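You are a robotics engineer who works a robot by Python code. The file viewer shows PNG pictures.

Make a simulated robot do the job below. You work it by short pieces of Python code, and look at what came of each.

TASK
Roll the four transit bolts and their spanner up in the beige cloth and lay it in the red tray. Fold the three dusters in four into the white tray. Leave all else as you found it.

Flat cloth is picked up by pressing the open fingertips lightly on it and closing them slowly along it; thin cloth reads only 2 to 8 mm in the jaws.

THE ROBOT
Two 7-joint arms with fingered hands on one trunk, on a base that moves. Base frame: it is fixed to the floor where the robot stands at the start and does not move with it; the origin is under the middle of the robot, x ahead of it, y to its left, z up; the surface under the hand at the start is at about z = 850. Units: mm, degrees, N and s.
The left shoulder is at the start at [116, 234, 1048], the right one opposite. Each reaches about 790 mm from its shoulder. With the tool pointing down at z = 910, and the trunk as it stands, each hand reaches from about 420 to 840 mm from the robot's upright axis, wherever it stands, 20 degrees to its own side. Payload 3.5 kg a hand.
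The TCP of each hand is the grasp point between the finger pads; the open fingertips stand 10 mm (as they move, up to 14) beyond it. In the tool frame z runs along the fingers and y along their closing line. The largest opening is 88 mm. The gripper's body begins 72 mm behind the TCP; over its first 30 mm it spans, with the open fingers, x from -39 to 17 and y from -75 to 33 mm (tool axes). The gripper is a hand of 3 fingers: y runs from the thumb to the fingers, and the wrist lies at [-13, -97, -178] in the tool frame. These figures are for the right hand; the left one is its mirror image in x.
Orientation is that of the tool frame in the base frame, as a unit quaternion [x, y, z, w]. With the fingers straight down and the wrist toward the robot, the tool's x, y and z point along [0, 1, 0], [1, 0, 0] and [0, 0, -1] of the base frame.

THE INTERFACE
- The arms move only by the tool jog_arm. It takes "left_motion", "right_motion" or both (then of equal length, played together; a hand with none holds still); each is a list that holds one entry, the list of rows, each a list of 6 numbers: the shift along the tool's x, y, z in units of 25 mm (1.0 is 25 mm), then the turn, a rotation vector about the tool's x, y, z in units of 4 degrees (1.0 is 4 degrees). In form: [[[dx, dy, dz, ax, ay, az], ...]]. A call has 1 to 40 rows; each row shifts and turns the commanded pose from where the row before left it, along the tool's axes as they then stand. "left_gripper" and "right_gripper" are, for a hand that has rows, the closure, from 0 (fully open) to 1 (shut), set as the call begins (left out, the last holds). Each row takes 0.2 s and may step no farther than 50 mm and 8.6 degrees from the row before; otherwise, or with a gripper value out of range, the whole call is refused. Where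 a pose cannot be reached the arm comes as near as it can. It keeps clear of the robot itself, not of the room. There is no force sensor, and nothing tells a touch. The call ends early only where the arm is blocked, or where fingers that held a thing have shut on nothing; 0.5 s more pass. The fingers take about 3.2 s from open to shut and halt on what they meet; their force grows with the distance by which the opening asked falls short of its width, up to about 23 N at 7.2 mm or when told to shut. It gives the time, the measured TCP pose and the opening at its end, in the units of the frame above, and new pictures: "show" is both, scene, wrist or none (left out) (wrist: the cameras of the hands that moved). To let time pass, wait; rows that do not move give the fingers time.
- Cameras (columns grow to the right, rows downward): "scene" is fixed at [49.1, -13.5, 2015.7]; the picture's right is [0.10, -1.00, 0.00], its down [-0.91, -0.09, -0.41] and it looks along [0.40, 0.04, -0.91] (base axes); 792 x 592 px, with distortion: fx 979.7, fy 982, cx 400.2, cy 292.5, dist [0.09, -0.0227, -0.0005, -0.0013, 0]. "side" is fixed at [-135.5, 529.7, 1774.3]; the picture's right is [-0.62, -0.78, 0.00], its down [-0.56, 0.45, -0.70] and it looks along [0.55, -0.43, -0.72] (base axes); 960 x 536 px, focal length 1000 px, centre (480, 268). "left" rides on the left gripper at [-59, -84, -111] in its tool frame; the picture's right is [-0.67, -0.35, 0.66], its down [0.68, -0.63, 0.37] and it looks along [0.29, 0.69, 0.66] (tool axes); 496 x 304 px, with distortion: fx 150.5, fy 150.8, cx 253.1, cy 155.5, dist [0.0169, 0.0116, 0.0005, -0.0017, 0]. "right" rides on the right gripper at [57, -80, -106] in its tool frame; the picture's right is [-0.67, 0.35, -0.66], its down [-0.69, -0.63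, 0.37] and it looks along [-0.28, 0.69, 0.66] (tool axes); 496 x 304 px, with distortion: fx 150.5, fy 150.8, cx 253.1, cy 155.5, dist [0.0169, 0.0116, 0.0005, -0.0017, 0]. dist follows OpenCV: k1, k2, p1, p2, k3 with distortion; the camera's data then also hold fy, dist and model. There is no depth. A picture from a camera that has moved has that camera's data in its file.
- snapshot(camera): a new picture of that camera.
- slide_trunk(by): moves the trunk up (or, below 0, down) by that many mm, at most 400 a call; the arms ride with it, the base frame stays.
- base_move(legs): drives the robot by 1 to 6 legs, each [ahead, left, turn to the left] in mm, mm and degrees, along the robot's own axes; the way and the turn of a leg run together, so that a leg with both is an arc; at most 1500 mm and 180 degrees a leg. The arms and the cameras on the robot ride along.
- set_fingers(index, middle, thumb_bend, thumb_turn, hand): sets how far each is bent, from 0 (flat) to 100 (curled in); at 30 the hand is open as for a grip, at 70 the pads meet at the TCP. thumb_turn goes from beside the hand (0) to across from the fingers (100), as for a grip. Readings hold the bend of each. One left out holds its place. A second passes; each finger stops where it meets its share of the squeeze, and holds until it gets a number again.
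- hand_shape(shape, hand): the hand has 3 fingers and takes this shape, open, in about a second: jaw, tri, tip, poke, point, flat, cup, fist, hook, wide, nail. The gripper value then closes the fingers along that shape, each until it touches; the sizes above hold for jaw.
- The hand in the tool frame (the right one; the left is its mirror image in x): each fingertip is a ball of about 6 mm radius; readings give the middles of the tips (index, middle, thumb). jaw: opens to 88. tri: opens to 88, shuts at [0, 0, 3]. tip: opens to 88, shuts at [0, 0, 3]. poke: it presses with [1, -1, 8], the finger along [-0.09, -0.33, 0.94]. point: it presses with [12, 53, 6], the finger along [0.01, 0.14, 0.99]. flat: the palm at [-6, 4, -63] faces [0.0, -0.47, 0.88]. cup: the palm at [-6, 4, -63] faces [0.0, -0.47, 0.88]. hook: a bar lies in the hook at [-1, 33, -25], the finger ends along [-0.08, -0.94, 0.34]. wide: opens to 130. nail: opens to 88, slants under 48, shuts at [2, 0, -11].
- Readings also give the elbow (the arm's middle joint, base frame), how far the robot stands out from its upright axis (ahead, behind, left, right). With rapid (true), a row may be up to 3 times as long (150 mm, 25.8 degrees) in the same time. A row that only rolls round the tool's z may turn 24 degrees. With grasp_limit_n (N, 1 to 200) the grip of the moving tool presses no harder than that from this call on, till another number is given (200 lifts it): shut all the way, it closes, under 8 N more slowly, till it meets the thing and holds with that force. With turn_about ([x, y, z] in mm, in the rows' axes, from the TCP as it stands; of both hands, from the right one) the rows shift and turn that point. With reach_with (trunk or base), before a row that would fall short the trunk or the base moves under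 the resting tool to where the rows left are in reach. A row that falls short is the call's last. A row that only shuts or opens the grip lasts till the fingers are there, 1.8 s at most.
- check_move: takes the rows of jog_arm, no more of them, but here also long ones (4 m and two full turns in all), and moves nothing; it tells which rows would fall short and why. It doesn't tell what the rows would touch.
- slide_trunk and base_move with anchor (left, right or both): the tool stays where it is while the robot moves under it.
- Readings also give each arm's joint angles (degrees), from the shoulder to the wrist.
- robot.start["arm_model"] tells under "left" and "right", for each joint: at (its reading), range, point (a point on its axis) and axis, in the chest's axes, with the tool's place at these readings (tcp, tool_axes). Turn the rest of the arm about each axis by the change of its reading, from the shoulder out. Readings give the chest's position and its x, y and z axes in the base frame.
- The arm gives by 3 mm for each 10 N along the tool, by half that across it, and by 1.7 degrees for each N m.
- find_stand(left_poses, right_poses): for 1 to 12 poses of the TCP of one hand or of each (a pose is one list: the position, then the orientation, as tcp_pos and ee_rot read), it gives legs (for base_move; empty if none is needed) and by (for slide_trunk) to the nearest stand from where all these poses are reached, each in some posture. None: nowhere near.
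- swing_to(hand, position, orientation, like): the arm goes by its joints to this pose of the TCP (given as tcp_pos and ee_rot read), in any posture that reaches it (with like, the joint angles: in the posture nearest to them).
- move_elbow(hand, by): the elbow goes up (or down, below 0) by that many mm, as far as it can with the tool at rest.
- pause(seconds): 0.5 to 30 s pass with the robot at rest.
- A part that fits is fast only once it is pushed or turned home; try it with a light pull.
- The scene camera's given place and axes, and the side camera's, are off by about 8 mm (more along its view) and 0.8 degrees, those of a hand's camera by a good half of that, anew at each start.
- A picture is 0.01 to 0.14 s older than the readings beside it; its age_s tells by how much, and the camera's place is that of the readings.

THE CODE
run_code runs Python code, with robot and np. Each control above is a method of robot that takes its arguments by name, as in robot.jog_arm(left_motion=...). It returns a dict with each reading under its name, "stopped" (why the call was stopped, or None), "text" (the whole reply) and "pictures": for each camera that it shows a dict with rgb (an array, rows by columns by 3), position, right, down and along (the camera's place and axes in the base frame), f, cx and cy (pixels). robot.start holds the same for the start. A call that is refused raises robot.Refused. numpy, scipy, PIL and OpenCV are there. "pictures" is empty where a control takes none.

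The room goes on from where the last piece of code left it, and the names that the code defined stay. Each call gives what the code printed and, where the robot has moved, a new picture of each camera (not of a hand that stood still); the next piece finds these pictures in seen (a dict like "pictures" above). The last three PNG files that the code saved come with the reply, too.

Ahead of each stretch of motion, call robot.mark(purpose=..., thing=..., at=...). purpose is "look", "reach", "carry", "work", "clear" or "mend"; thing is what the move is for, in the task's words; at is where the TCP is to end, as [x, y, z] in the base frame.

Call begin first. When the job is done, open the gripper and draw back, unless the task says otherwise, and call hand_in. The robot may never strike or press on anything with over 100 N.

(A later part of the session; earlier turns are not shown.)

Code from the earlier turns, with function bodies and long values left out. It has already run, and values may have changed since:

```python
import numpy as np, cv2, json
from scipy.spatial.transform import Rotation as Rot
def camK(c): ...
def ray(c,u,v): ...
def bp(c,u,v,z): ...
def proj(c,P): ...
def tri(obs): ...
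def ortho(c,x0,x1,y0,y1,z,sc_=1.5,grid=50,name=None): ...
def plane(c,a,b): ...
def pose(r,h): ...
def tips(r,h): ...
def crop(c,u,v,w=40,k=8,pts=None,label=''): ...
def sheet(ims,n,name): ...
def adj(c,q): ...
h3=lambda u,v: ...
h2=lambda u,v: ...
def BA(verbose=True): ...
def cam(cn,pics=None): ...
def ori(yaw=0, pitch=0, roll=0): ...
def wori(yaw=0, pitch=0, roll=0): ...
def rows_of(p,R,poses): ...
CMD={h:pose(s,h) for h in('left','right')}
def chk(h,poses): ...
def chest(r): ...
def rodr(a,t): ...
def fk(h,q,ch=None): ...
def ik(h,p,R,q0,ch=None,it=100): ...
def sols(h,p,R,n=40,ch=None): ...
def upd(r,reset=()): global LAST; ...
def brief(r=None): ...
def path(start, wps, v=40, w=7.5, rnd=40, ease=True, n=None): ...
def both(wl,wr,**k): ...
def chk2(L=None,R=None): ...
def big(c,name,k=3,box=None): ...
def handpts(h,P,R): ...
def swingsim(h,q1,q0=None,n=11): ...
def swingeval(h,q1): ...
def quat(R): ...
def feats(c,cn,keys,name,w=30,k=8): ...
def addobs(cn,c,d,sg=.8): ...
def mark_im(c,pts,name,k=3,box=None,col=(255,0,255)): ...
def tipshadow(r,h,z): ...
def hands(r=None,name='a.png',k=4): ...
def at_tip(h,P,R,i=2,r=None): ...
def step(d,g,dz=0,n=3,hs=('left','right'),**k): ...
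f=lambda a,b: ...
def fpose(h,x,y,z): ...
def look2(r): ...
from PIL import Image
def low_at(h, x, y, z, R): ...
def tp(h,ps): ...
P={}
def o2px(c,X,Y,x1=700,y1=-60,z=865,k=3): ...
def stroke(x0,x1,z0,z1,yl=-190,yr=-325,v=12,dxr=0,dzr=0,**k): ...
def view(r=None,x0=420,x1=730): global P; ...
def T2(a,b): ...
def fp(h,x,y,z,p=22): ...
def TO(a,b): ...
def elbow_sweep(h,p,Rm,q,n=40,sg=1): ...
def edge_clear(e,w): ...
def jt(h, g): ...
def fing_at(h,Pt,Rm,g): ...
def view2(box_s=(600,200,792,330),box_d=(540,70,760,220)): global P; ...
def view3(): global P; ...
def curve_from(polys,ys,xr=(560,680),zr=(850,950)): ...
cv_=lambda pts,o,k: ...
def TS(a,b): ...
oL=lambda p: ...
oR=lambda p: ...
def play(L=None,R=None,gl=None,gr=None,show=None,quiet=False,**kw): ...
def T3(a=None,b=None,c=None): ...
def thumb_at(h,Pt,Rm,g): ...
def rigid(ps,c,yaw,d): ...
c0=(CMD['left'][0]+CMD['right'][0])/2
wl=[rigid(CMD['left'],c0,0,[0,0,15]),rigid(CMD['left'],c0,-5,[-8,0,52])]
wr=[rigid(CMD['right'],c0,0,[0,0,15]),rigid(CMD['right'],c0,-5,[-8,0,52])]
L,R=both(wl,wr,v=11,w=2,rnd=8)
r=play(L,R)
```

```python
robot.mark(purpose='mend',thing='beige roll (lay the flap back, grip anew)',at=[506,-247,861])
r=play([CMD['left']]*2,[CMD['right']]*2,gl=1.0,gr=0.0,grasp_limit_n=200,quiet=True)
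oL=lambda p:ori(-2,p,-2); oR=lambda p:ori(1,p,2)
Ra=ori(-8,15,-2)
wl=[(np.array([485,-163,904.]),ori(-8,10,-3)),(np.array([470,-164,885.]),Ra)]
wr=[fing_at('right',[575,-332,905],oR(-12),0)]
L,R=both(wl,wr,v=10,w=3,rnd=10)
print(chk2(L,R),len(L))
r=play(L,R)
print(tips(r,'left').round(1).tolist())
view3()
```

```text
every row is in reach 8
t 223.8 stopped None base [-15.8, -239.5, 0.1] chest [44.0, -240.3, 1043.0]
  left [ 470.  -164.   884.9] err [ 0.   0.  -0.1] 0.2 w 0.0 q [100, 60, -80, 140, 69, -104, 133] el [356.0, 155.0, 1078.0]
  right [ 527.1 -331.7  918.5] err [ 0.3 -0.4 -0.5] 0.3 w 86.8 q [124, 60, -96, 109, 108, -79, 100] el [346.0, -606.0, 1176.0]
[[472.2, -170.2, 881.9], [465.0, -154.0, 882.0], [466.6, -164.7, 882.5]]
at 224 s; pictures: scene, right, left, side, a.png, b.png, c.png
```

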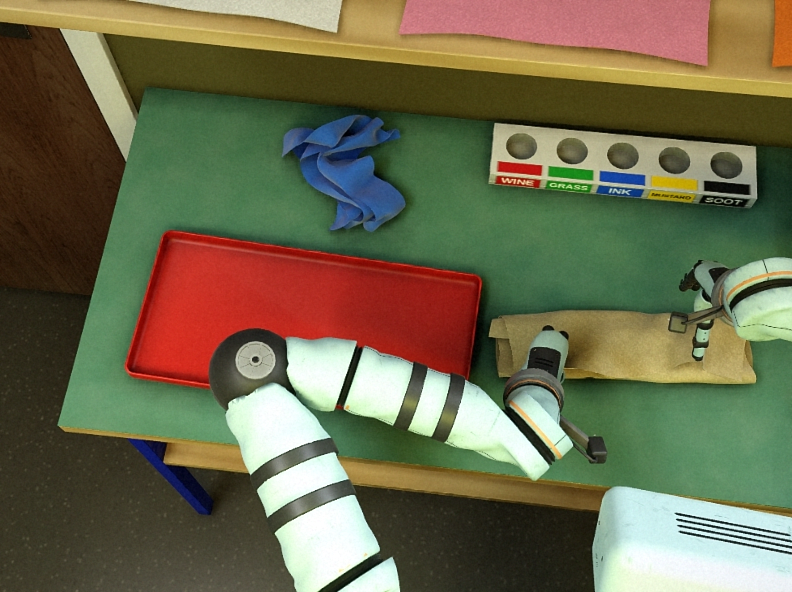

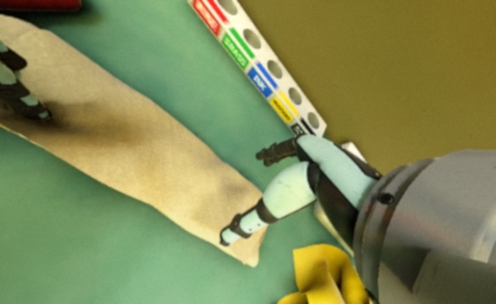

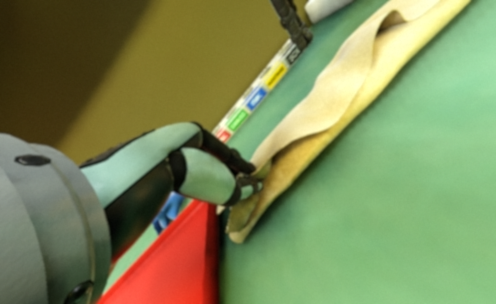

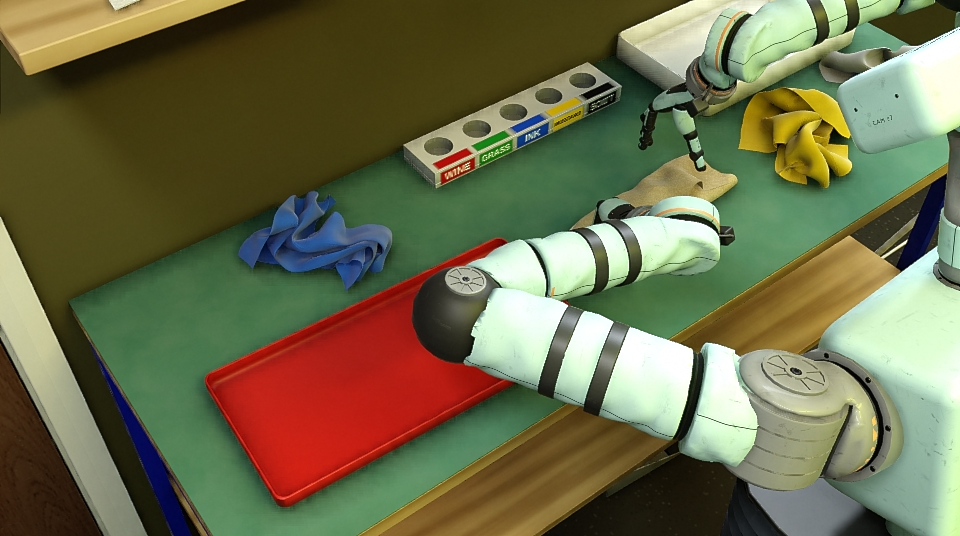

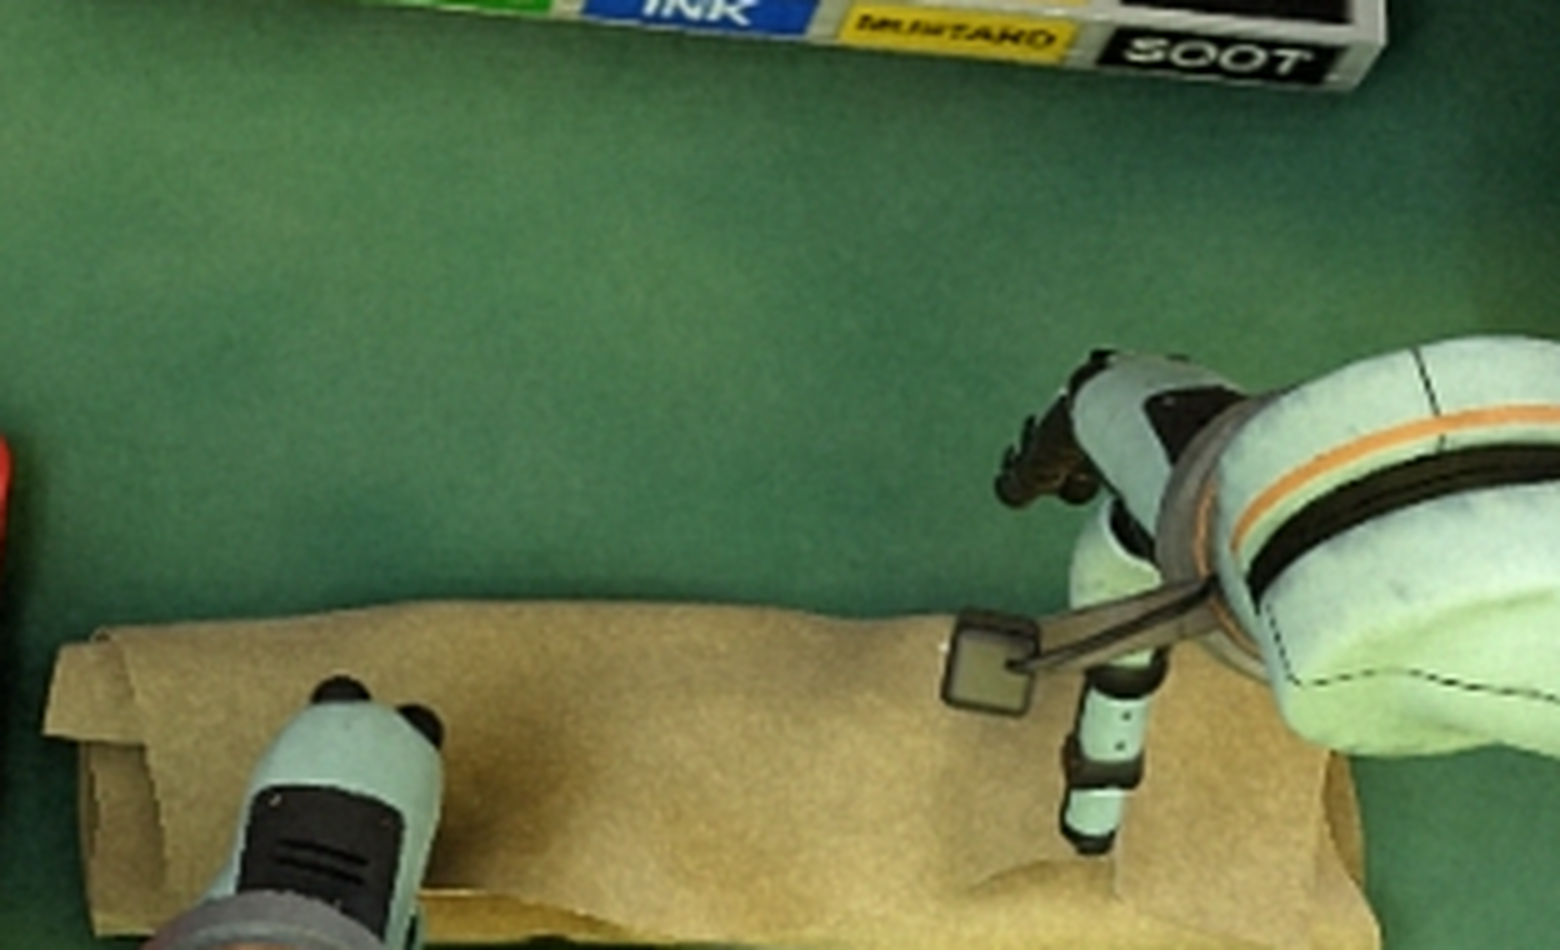

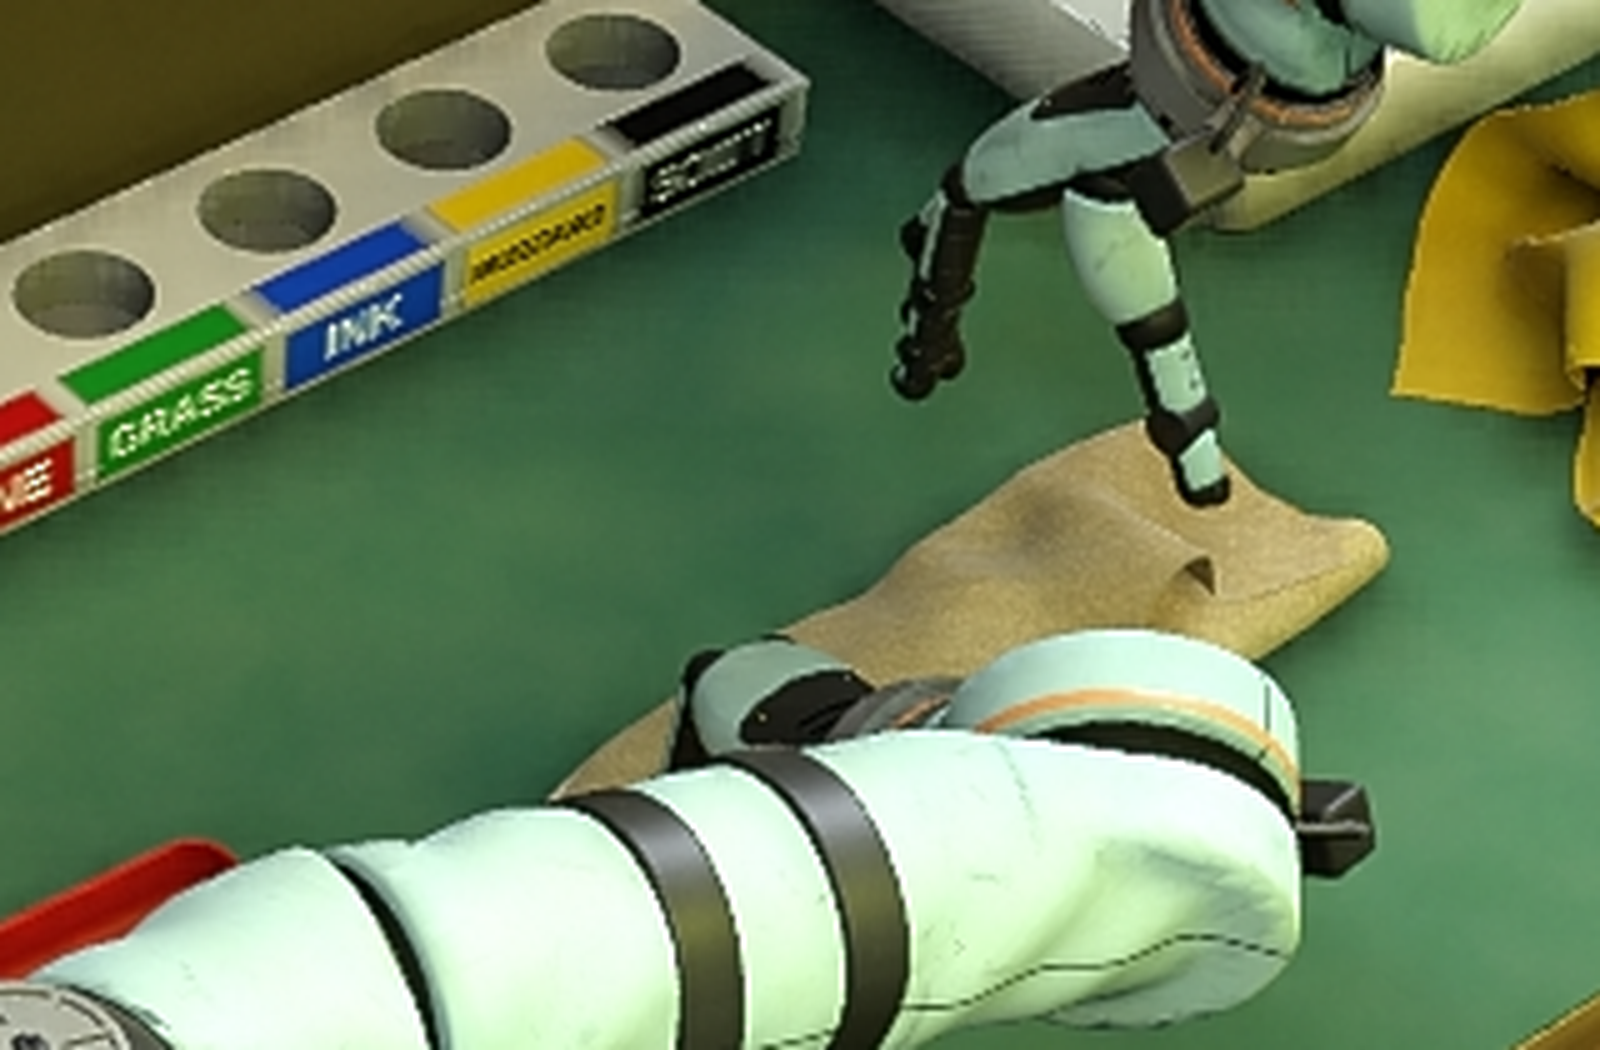

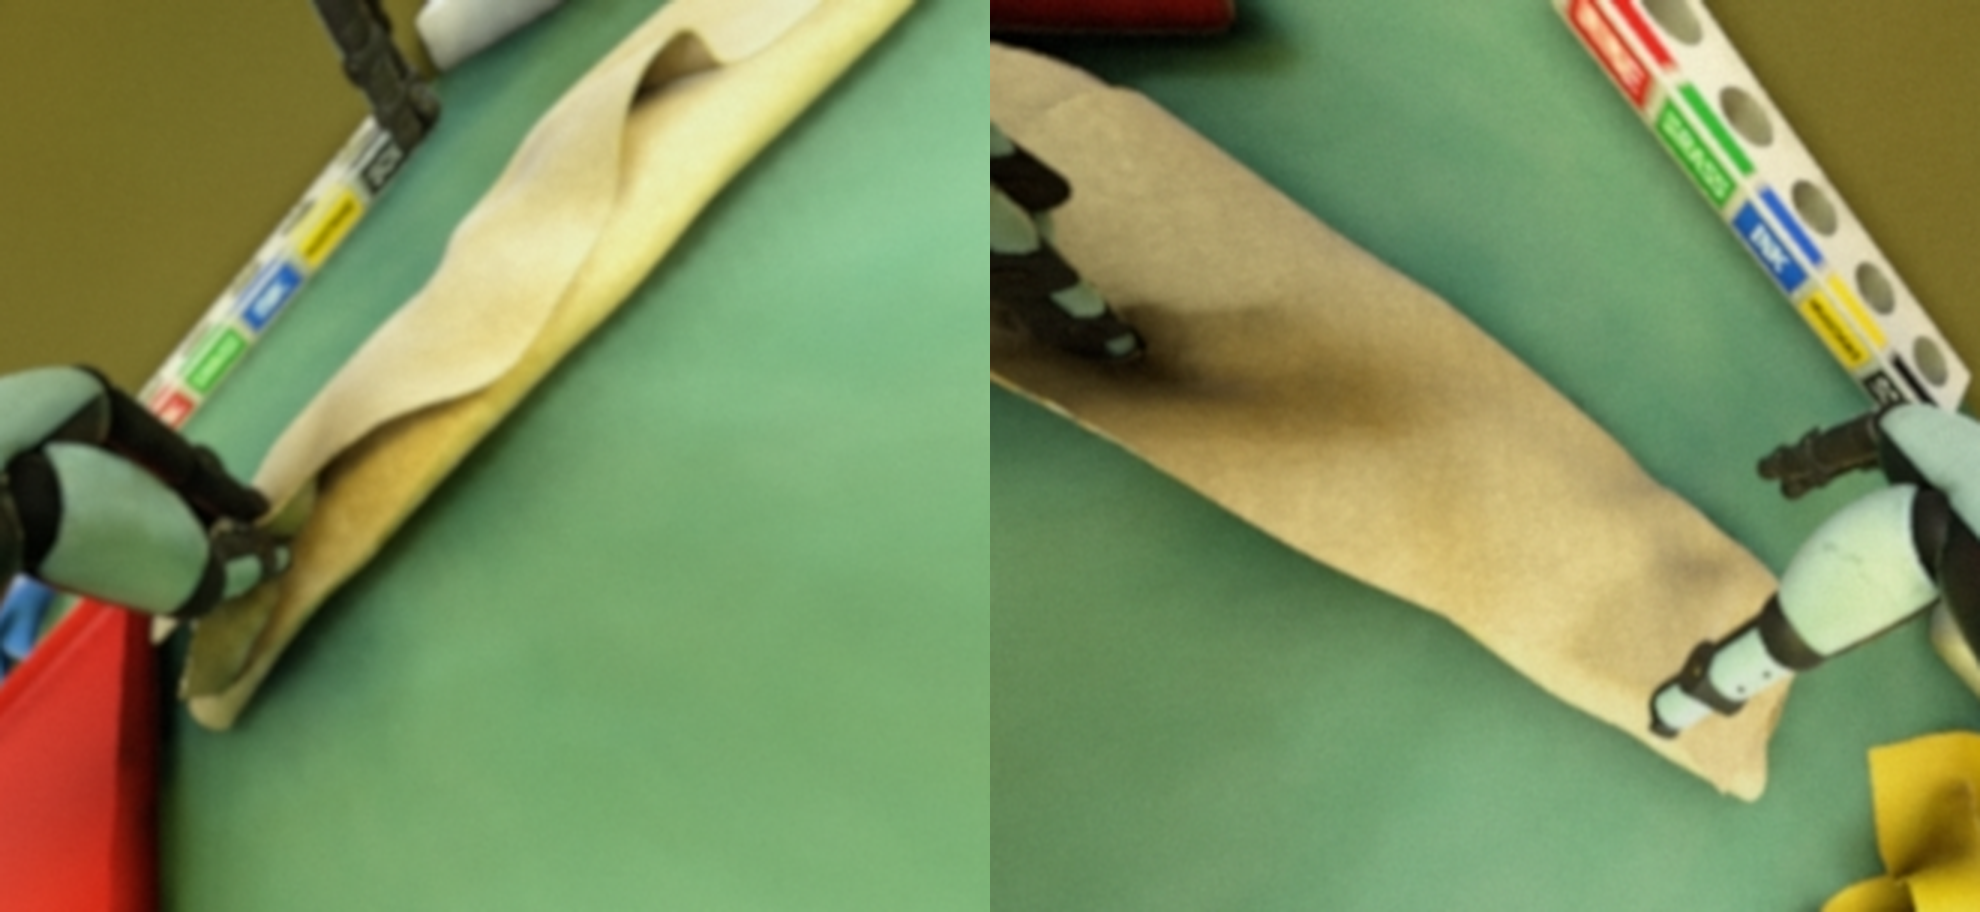

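```python
r=play([(np.array([468,-161,885.]),Ra),(np.array([462,-159,886.]),ori(-8,12,-2)),(np.array([455,-159,892.]),ori(-8,9,-2))],None,gl=0.7,quiet=True)
wl=[(np.array([463,-160,920.]),ori(-6,2,-2)),fing_at('left',[566,-163,905],oL(-12),0)]
L=path(CMD['left'],wl,v=14,w=4,rnd=15,n=10)
r=play(L,None,gl=0)
view3()
Image.fromarray(np.vstack([ortho(cam(n,P),430,590,-440,-70,860,sc_=4,grid=20) for n in('left','right')])).save('b.png')
```

```text
t 227.4 stopped None base [-15.8, -239.5, 0.1] chest [44.2, -240.5, 1043.0]
  left [ 517.6 -163.3  918.8] err [-0.2 -0.5 -0.2] 0.2 w 80.9 q [108, 57, -75, 110, 107, -97, 108] el [364.0, 131.0, 1114.0]
  right [ 527.2 -331.7  918.6] err [ 0.4 -0.4 -0.4] 0.1 w 86.8 q [124, 60, -96, 109, 108, -79, 100] el [345.0, -606.0, 1176.0]
at 228 s; pictures: scene, left, side, a.png, c.png, b.png
```

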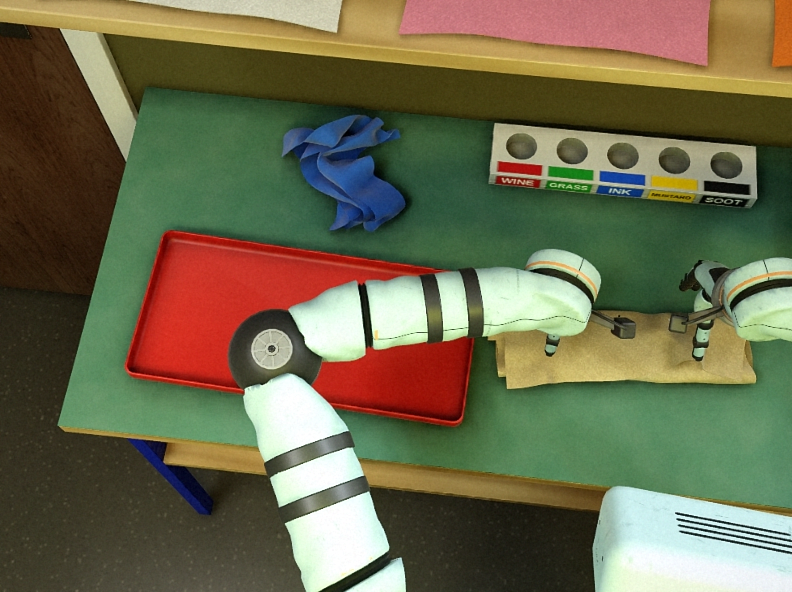

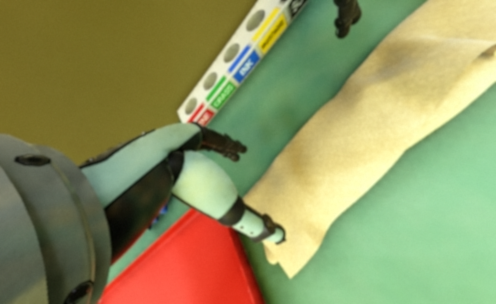

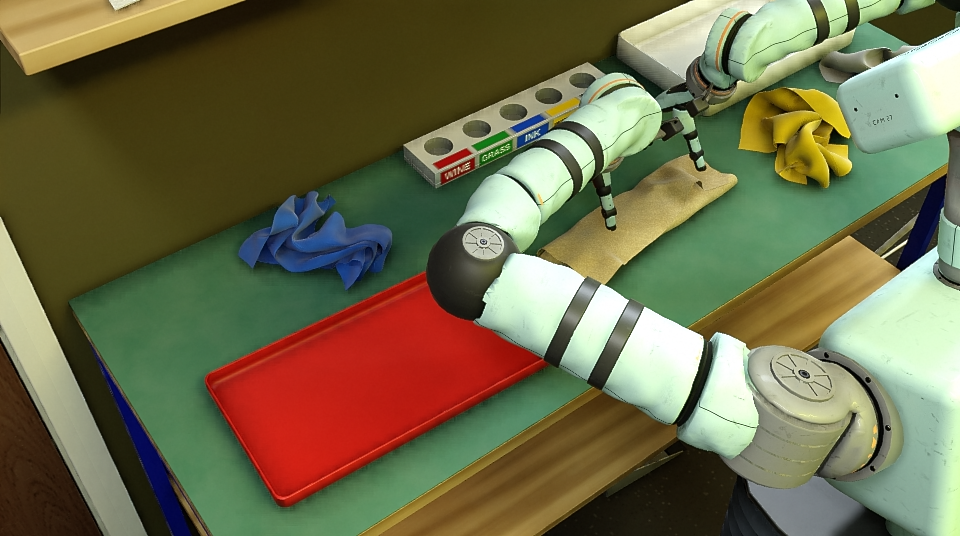

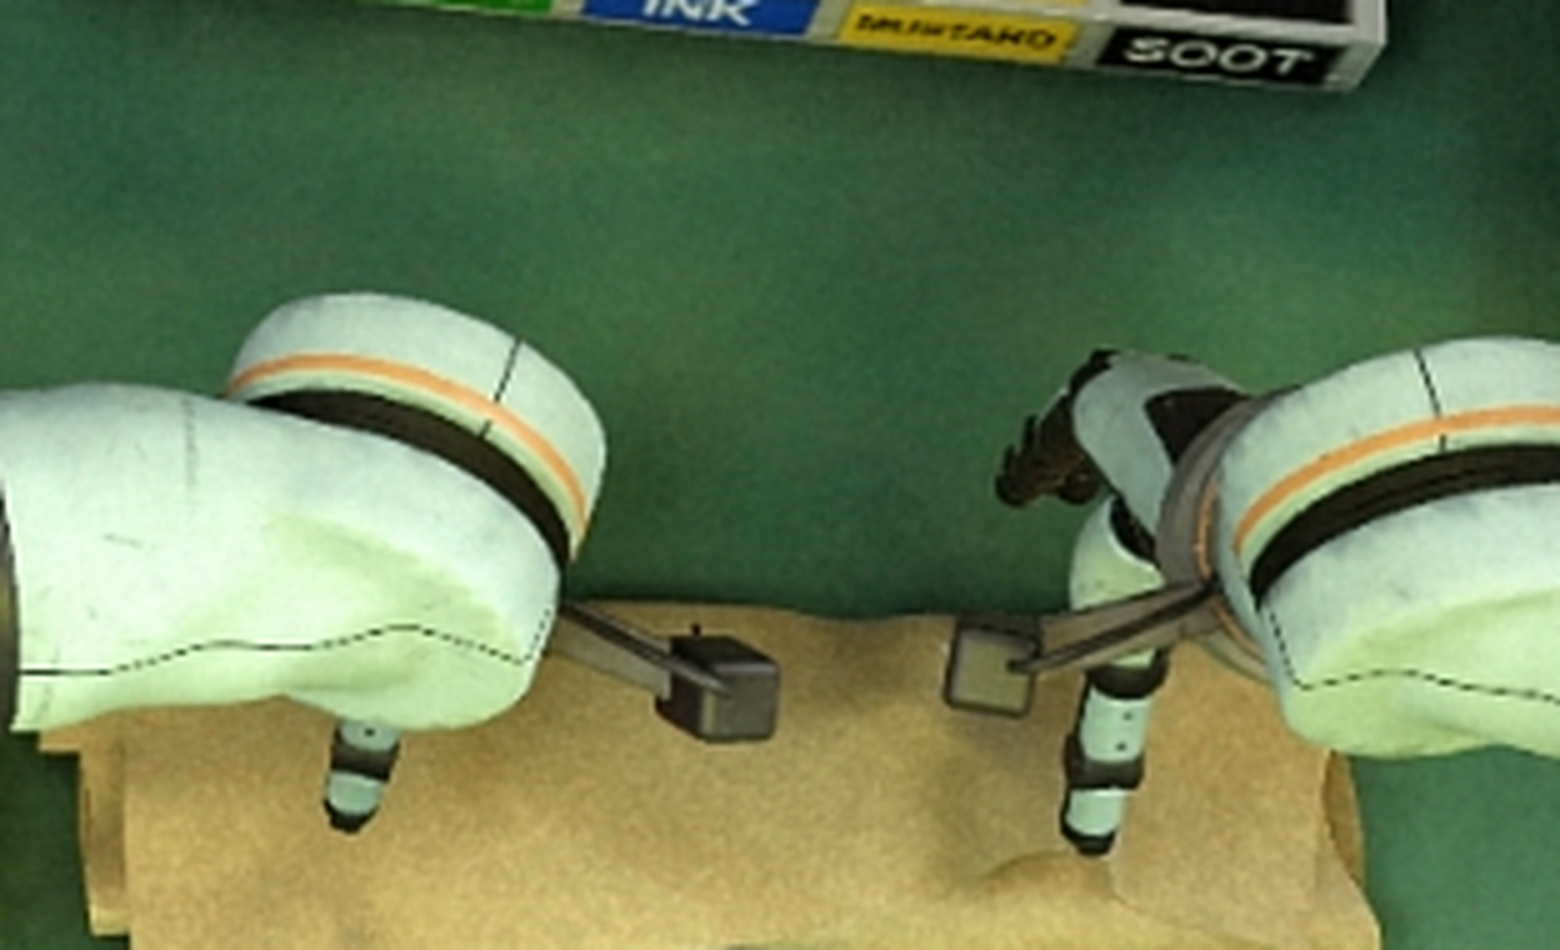

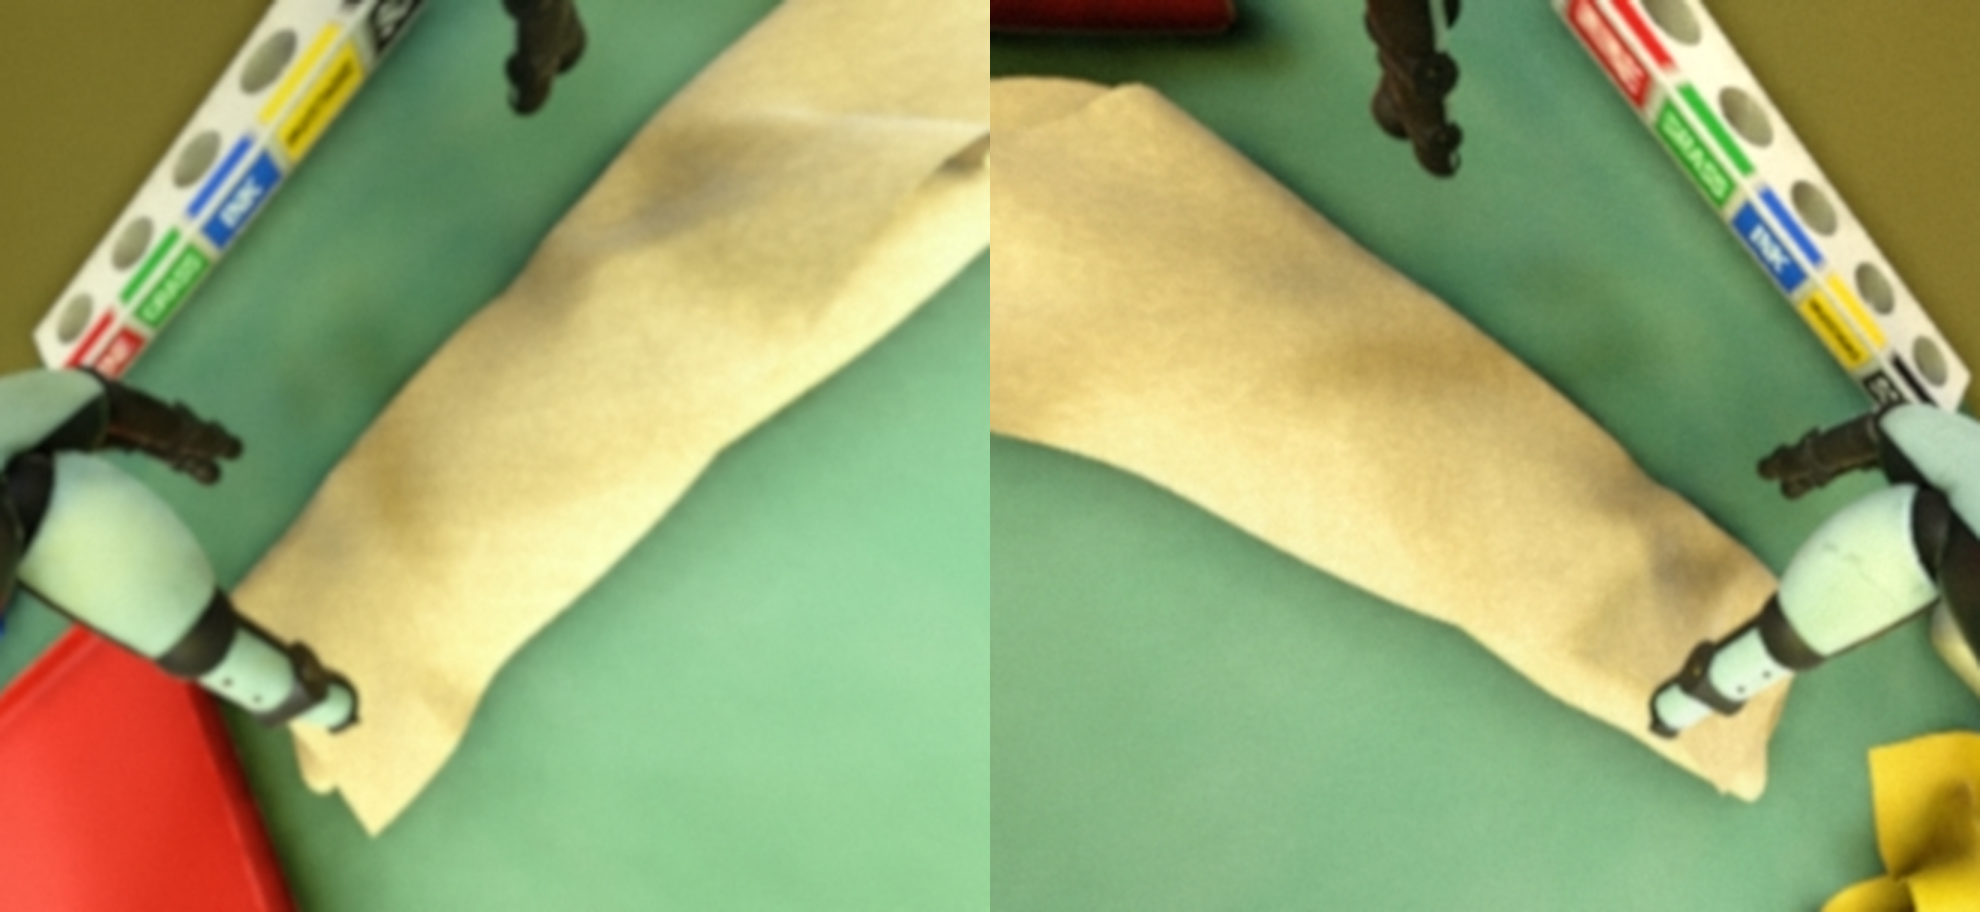

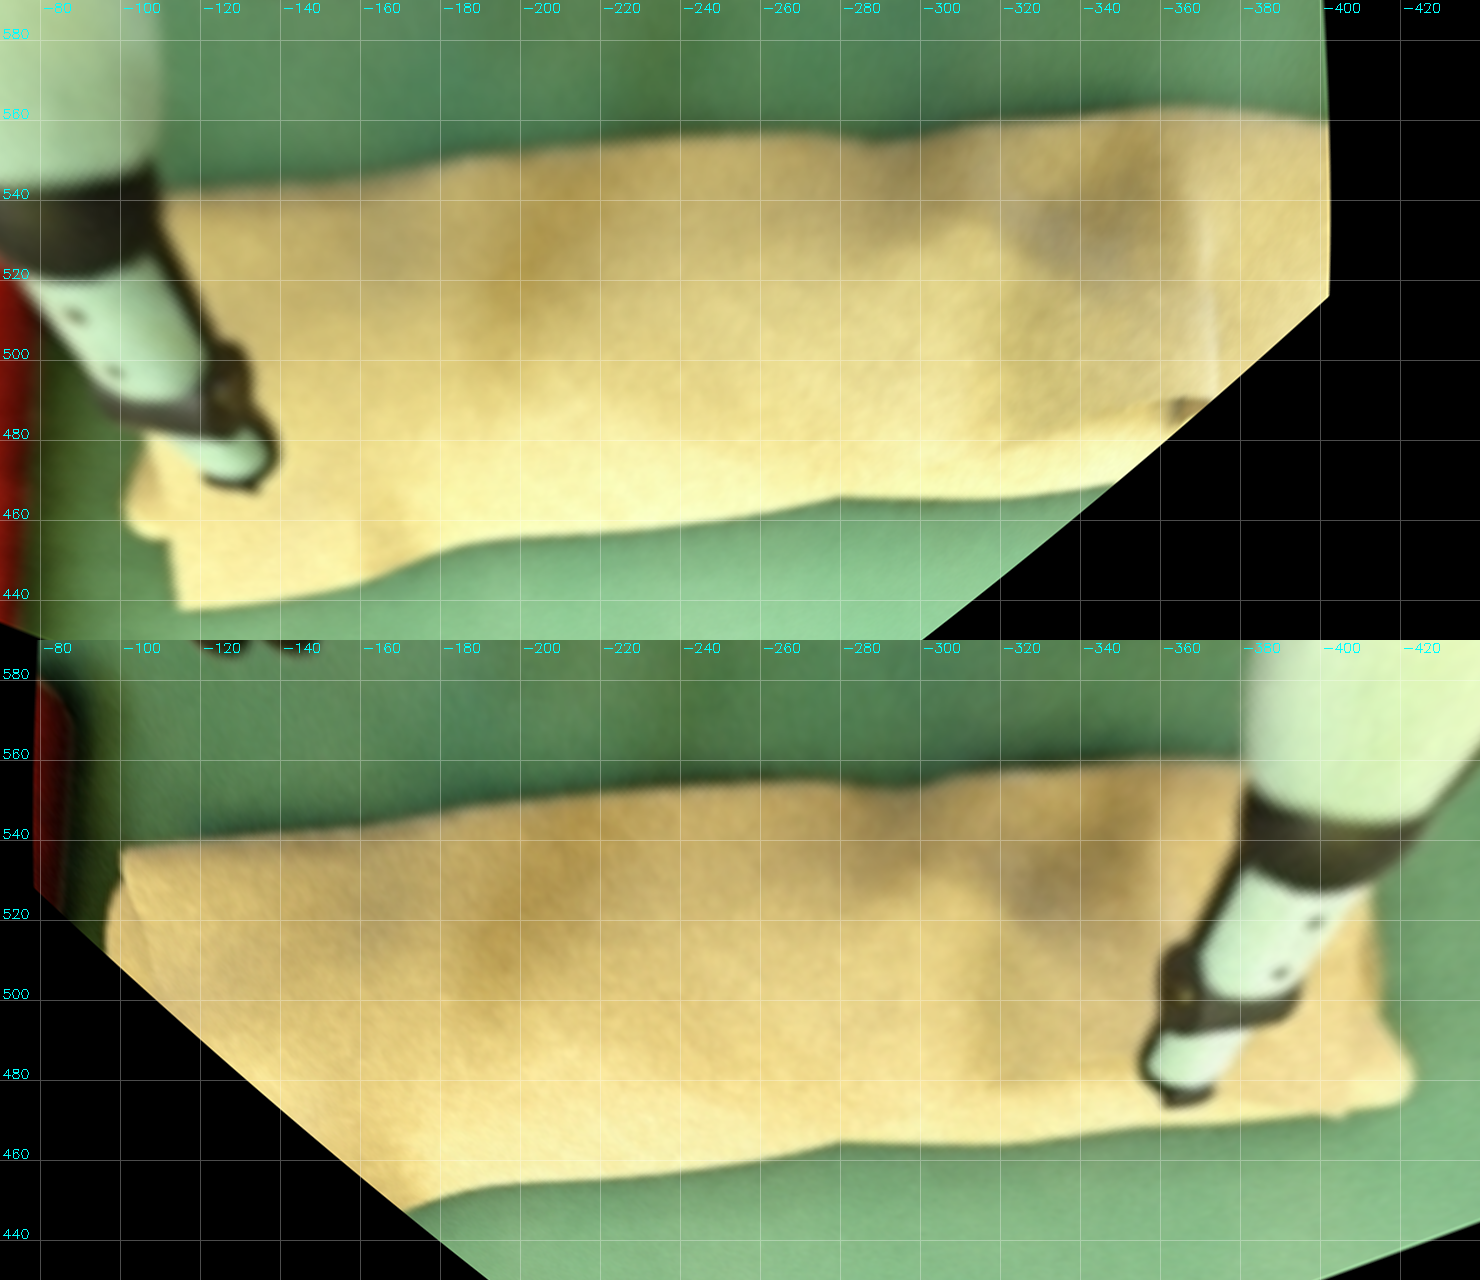

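```python
oL=lambda p:ori(2,p,-1); oR=lambda p:ori(3,p,0)
wl=[fing_at('left',[557,-165,858],oL(-14),0),fing_at('left',[541,-165,858],oL(-11),0),fing_at('left',[535,-165,857.8],oL(1),0)]
wr=[fing_at('right',[572,-329,858],oR(-14),0),fing_at('right',[558,-329,858],oR(-11),0),fing_at('right',[553,-329,857.8],oR(1),0)]
L,R=both(wl,wr,v=12,w=4,rnd=4)
print(chk2(L,R),len(L))
r=play(L,R)
for h in('left','right'): print(h,tips(r,h).round(1).tolist())
r=step(5,1.0,dz=-0.3,n=10,grasp_limit_n=200)
view3()
```

```text
every row is in reach 10
t 232.6 stopped None base [-15.8, -239.5, 0.1] chest [44.0, -240.5, 1043.0]
  left [ 485.5 -169.6  860.5] err [ 0.5 -0.9 -0.1] 0.2 w 81.1 q [105, 55, -83, 127, 86, -102, 134] el [371.0, 125.0, 1093.0]
  right [ 502.9 -330.1  860.5] err [-0.  -0.5 -0.1] 0.2 w 86.8 q [119, 59, -101, 125, 79, -80, 123] el [355.0, -610.0, 1150.0]
left [[536.0, -173.0, 859.4], [535.8, -157.7, 858.4], [435.2, -171.2, 858.9]]
right [[550.7, -322.0, 858.4], [552.8, -337.5, 858.8], [452.9, -332.2, 858.6]]
t 238.2 stopped None base [-15.8, -239.5, 0.1] chest [43.3, -240.5, 1043.1]
  left [ 489.7 -169.   860.1] err [-0.3 -0.5 -0.3] 0.4 w 7.3 q [104, 55, -83, 126, 85, -101, 132] el [371.0, 126.0, 1091.0]
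  right [ 509.  -329.9  862.8] err [ 1.1 -0.5  2.4] 0.6 w 17.9 q [119, 59, -100, 124, 79, -80, 122] el [355.0, -609.0, 1150.0]
left [[501.9, -173.2, 859.1], [491.1, -160.8, 856.8], [491.3, -171.7, 862.1]]
right [[529.7, -325.0, 860.4], [527.1, -337.7, 858.1], [502.0, -328.7, 862.0]]
at 239 s; pictures: scene, right, left, side, a.png, b.png, c.png
```

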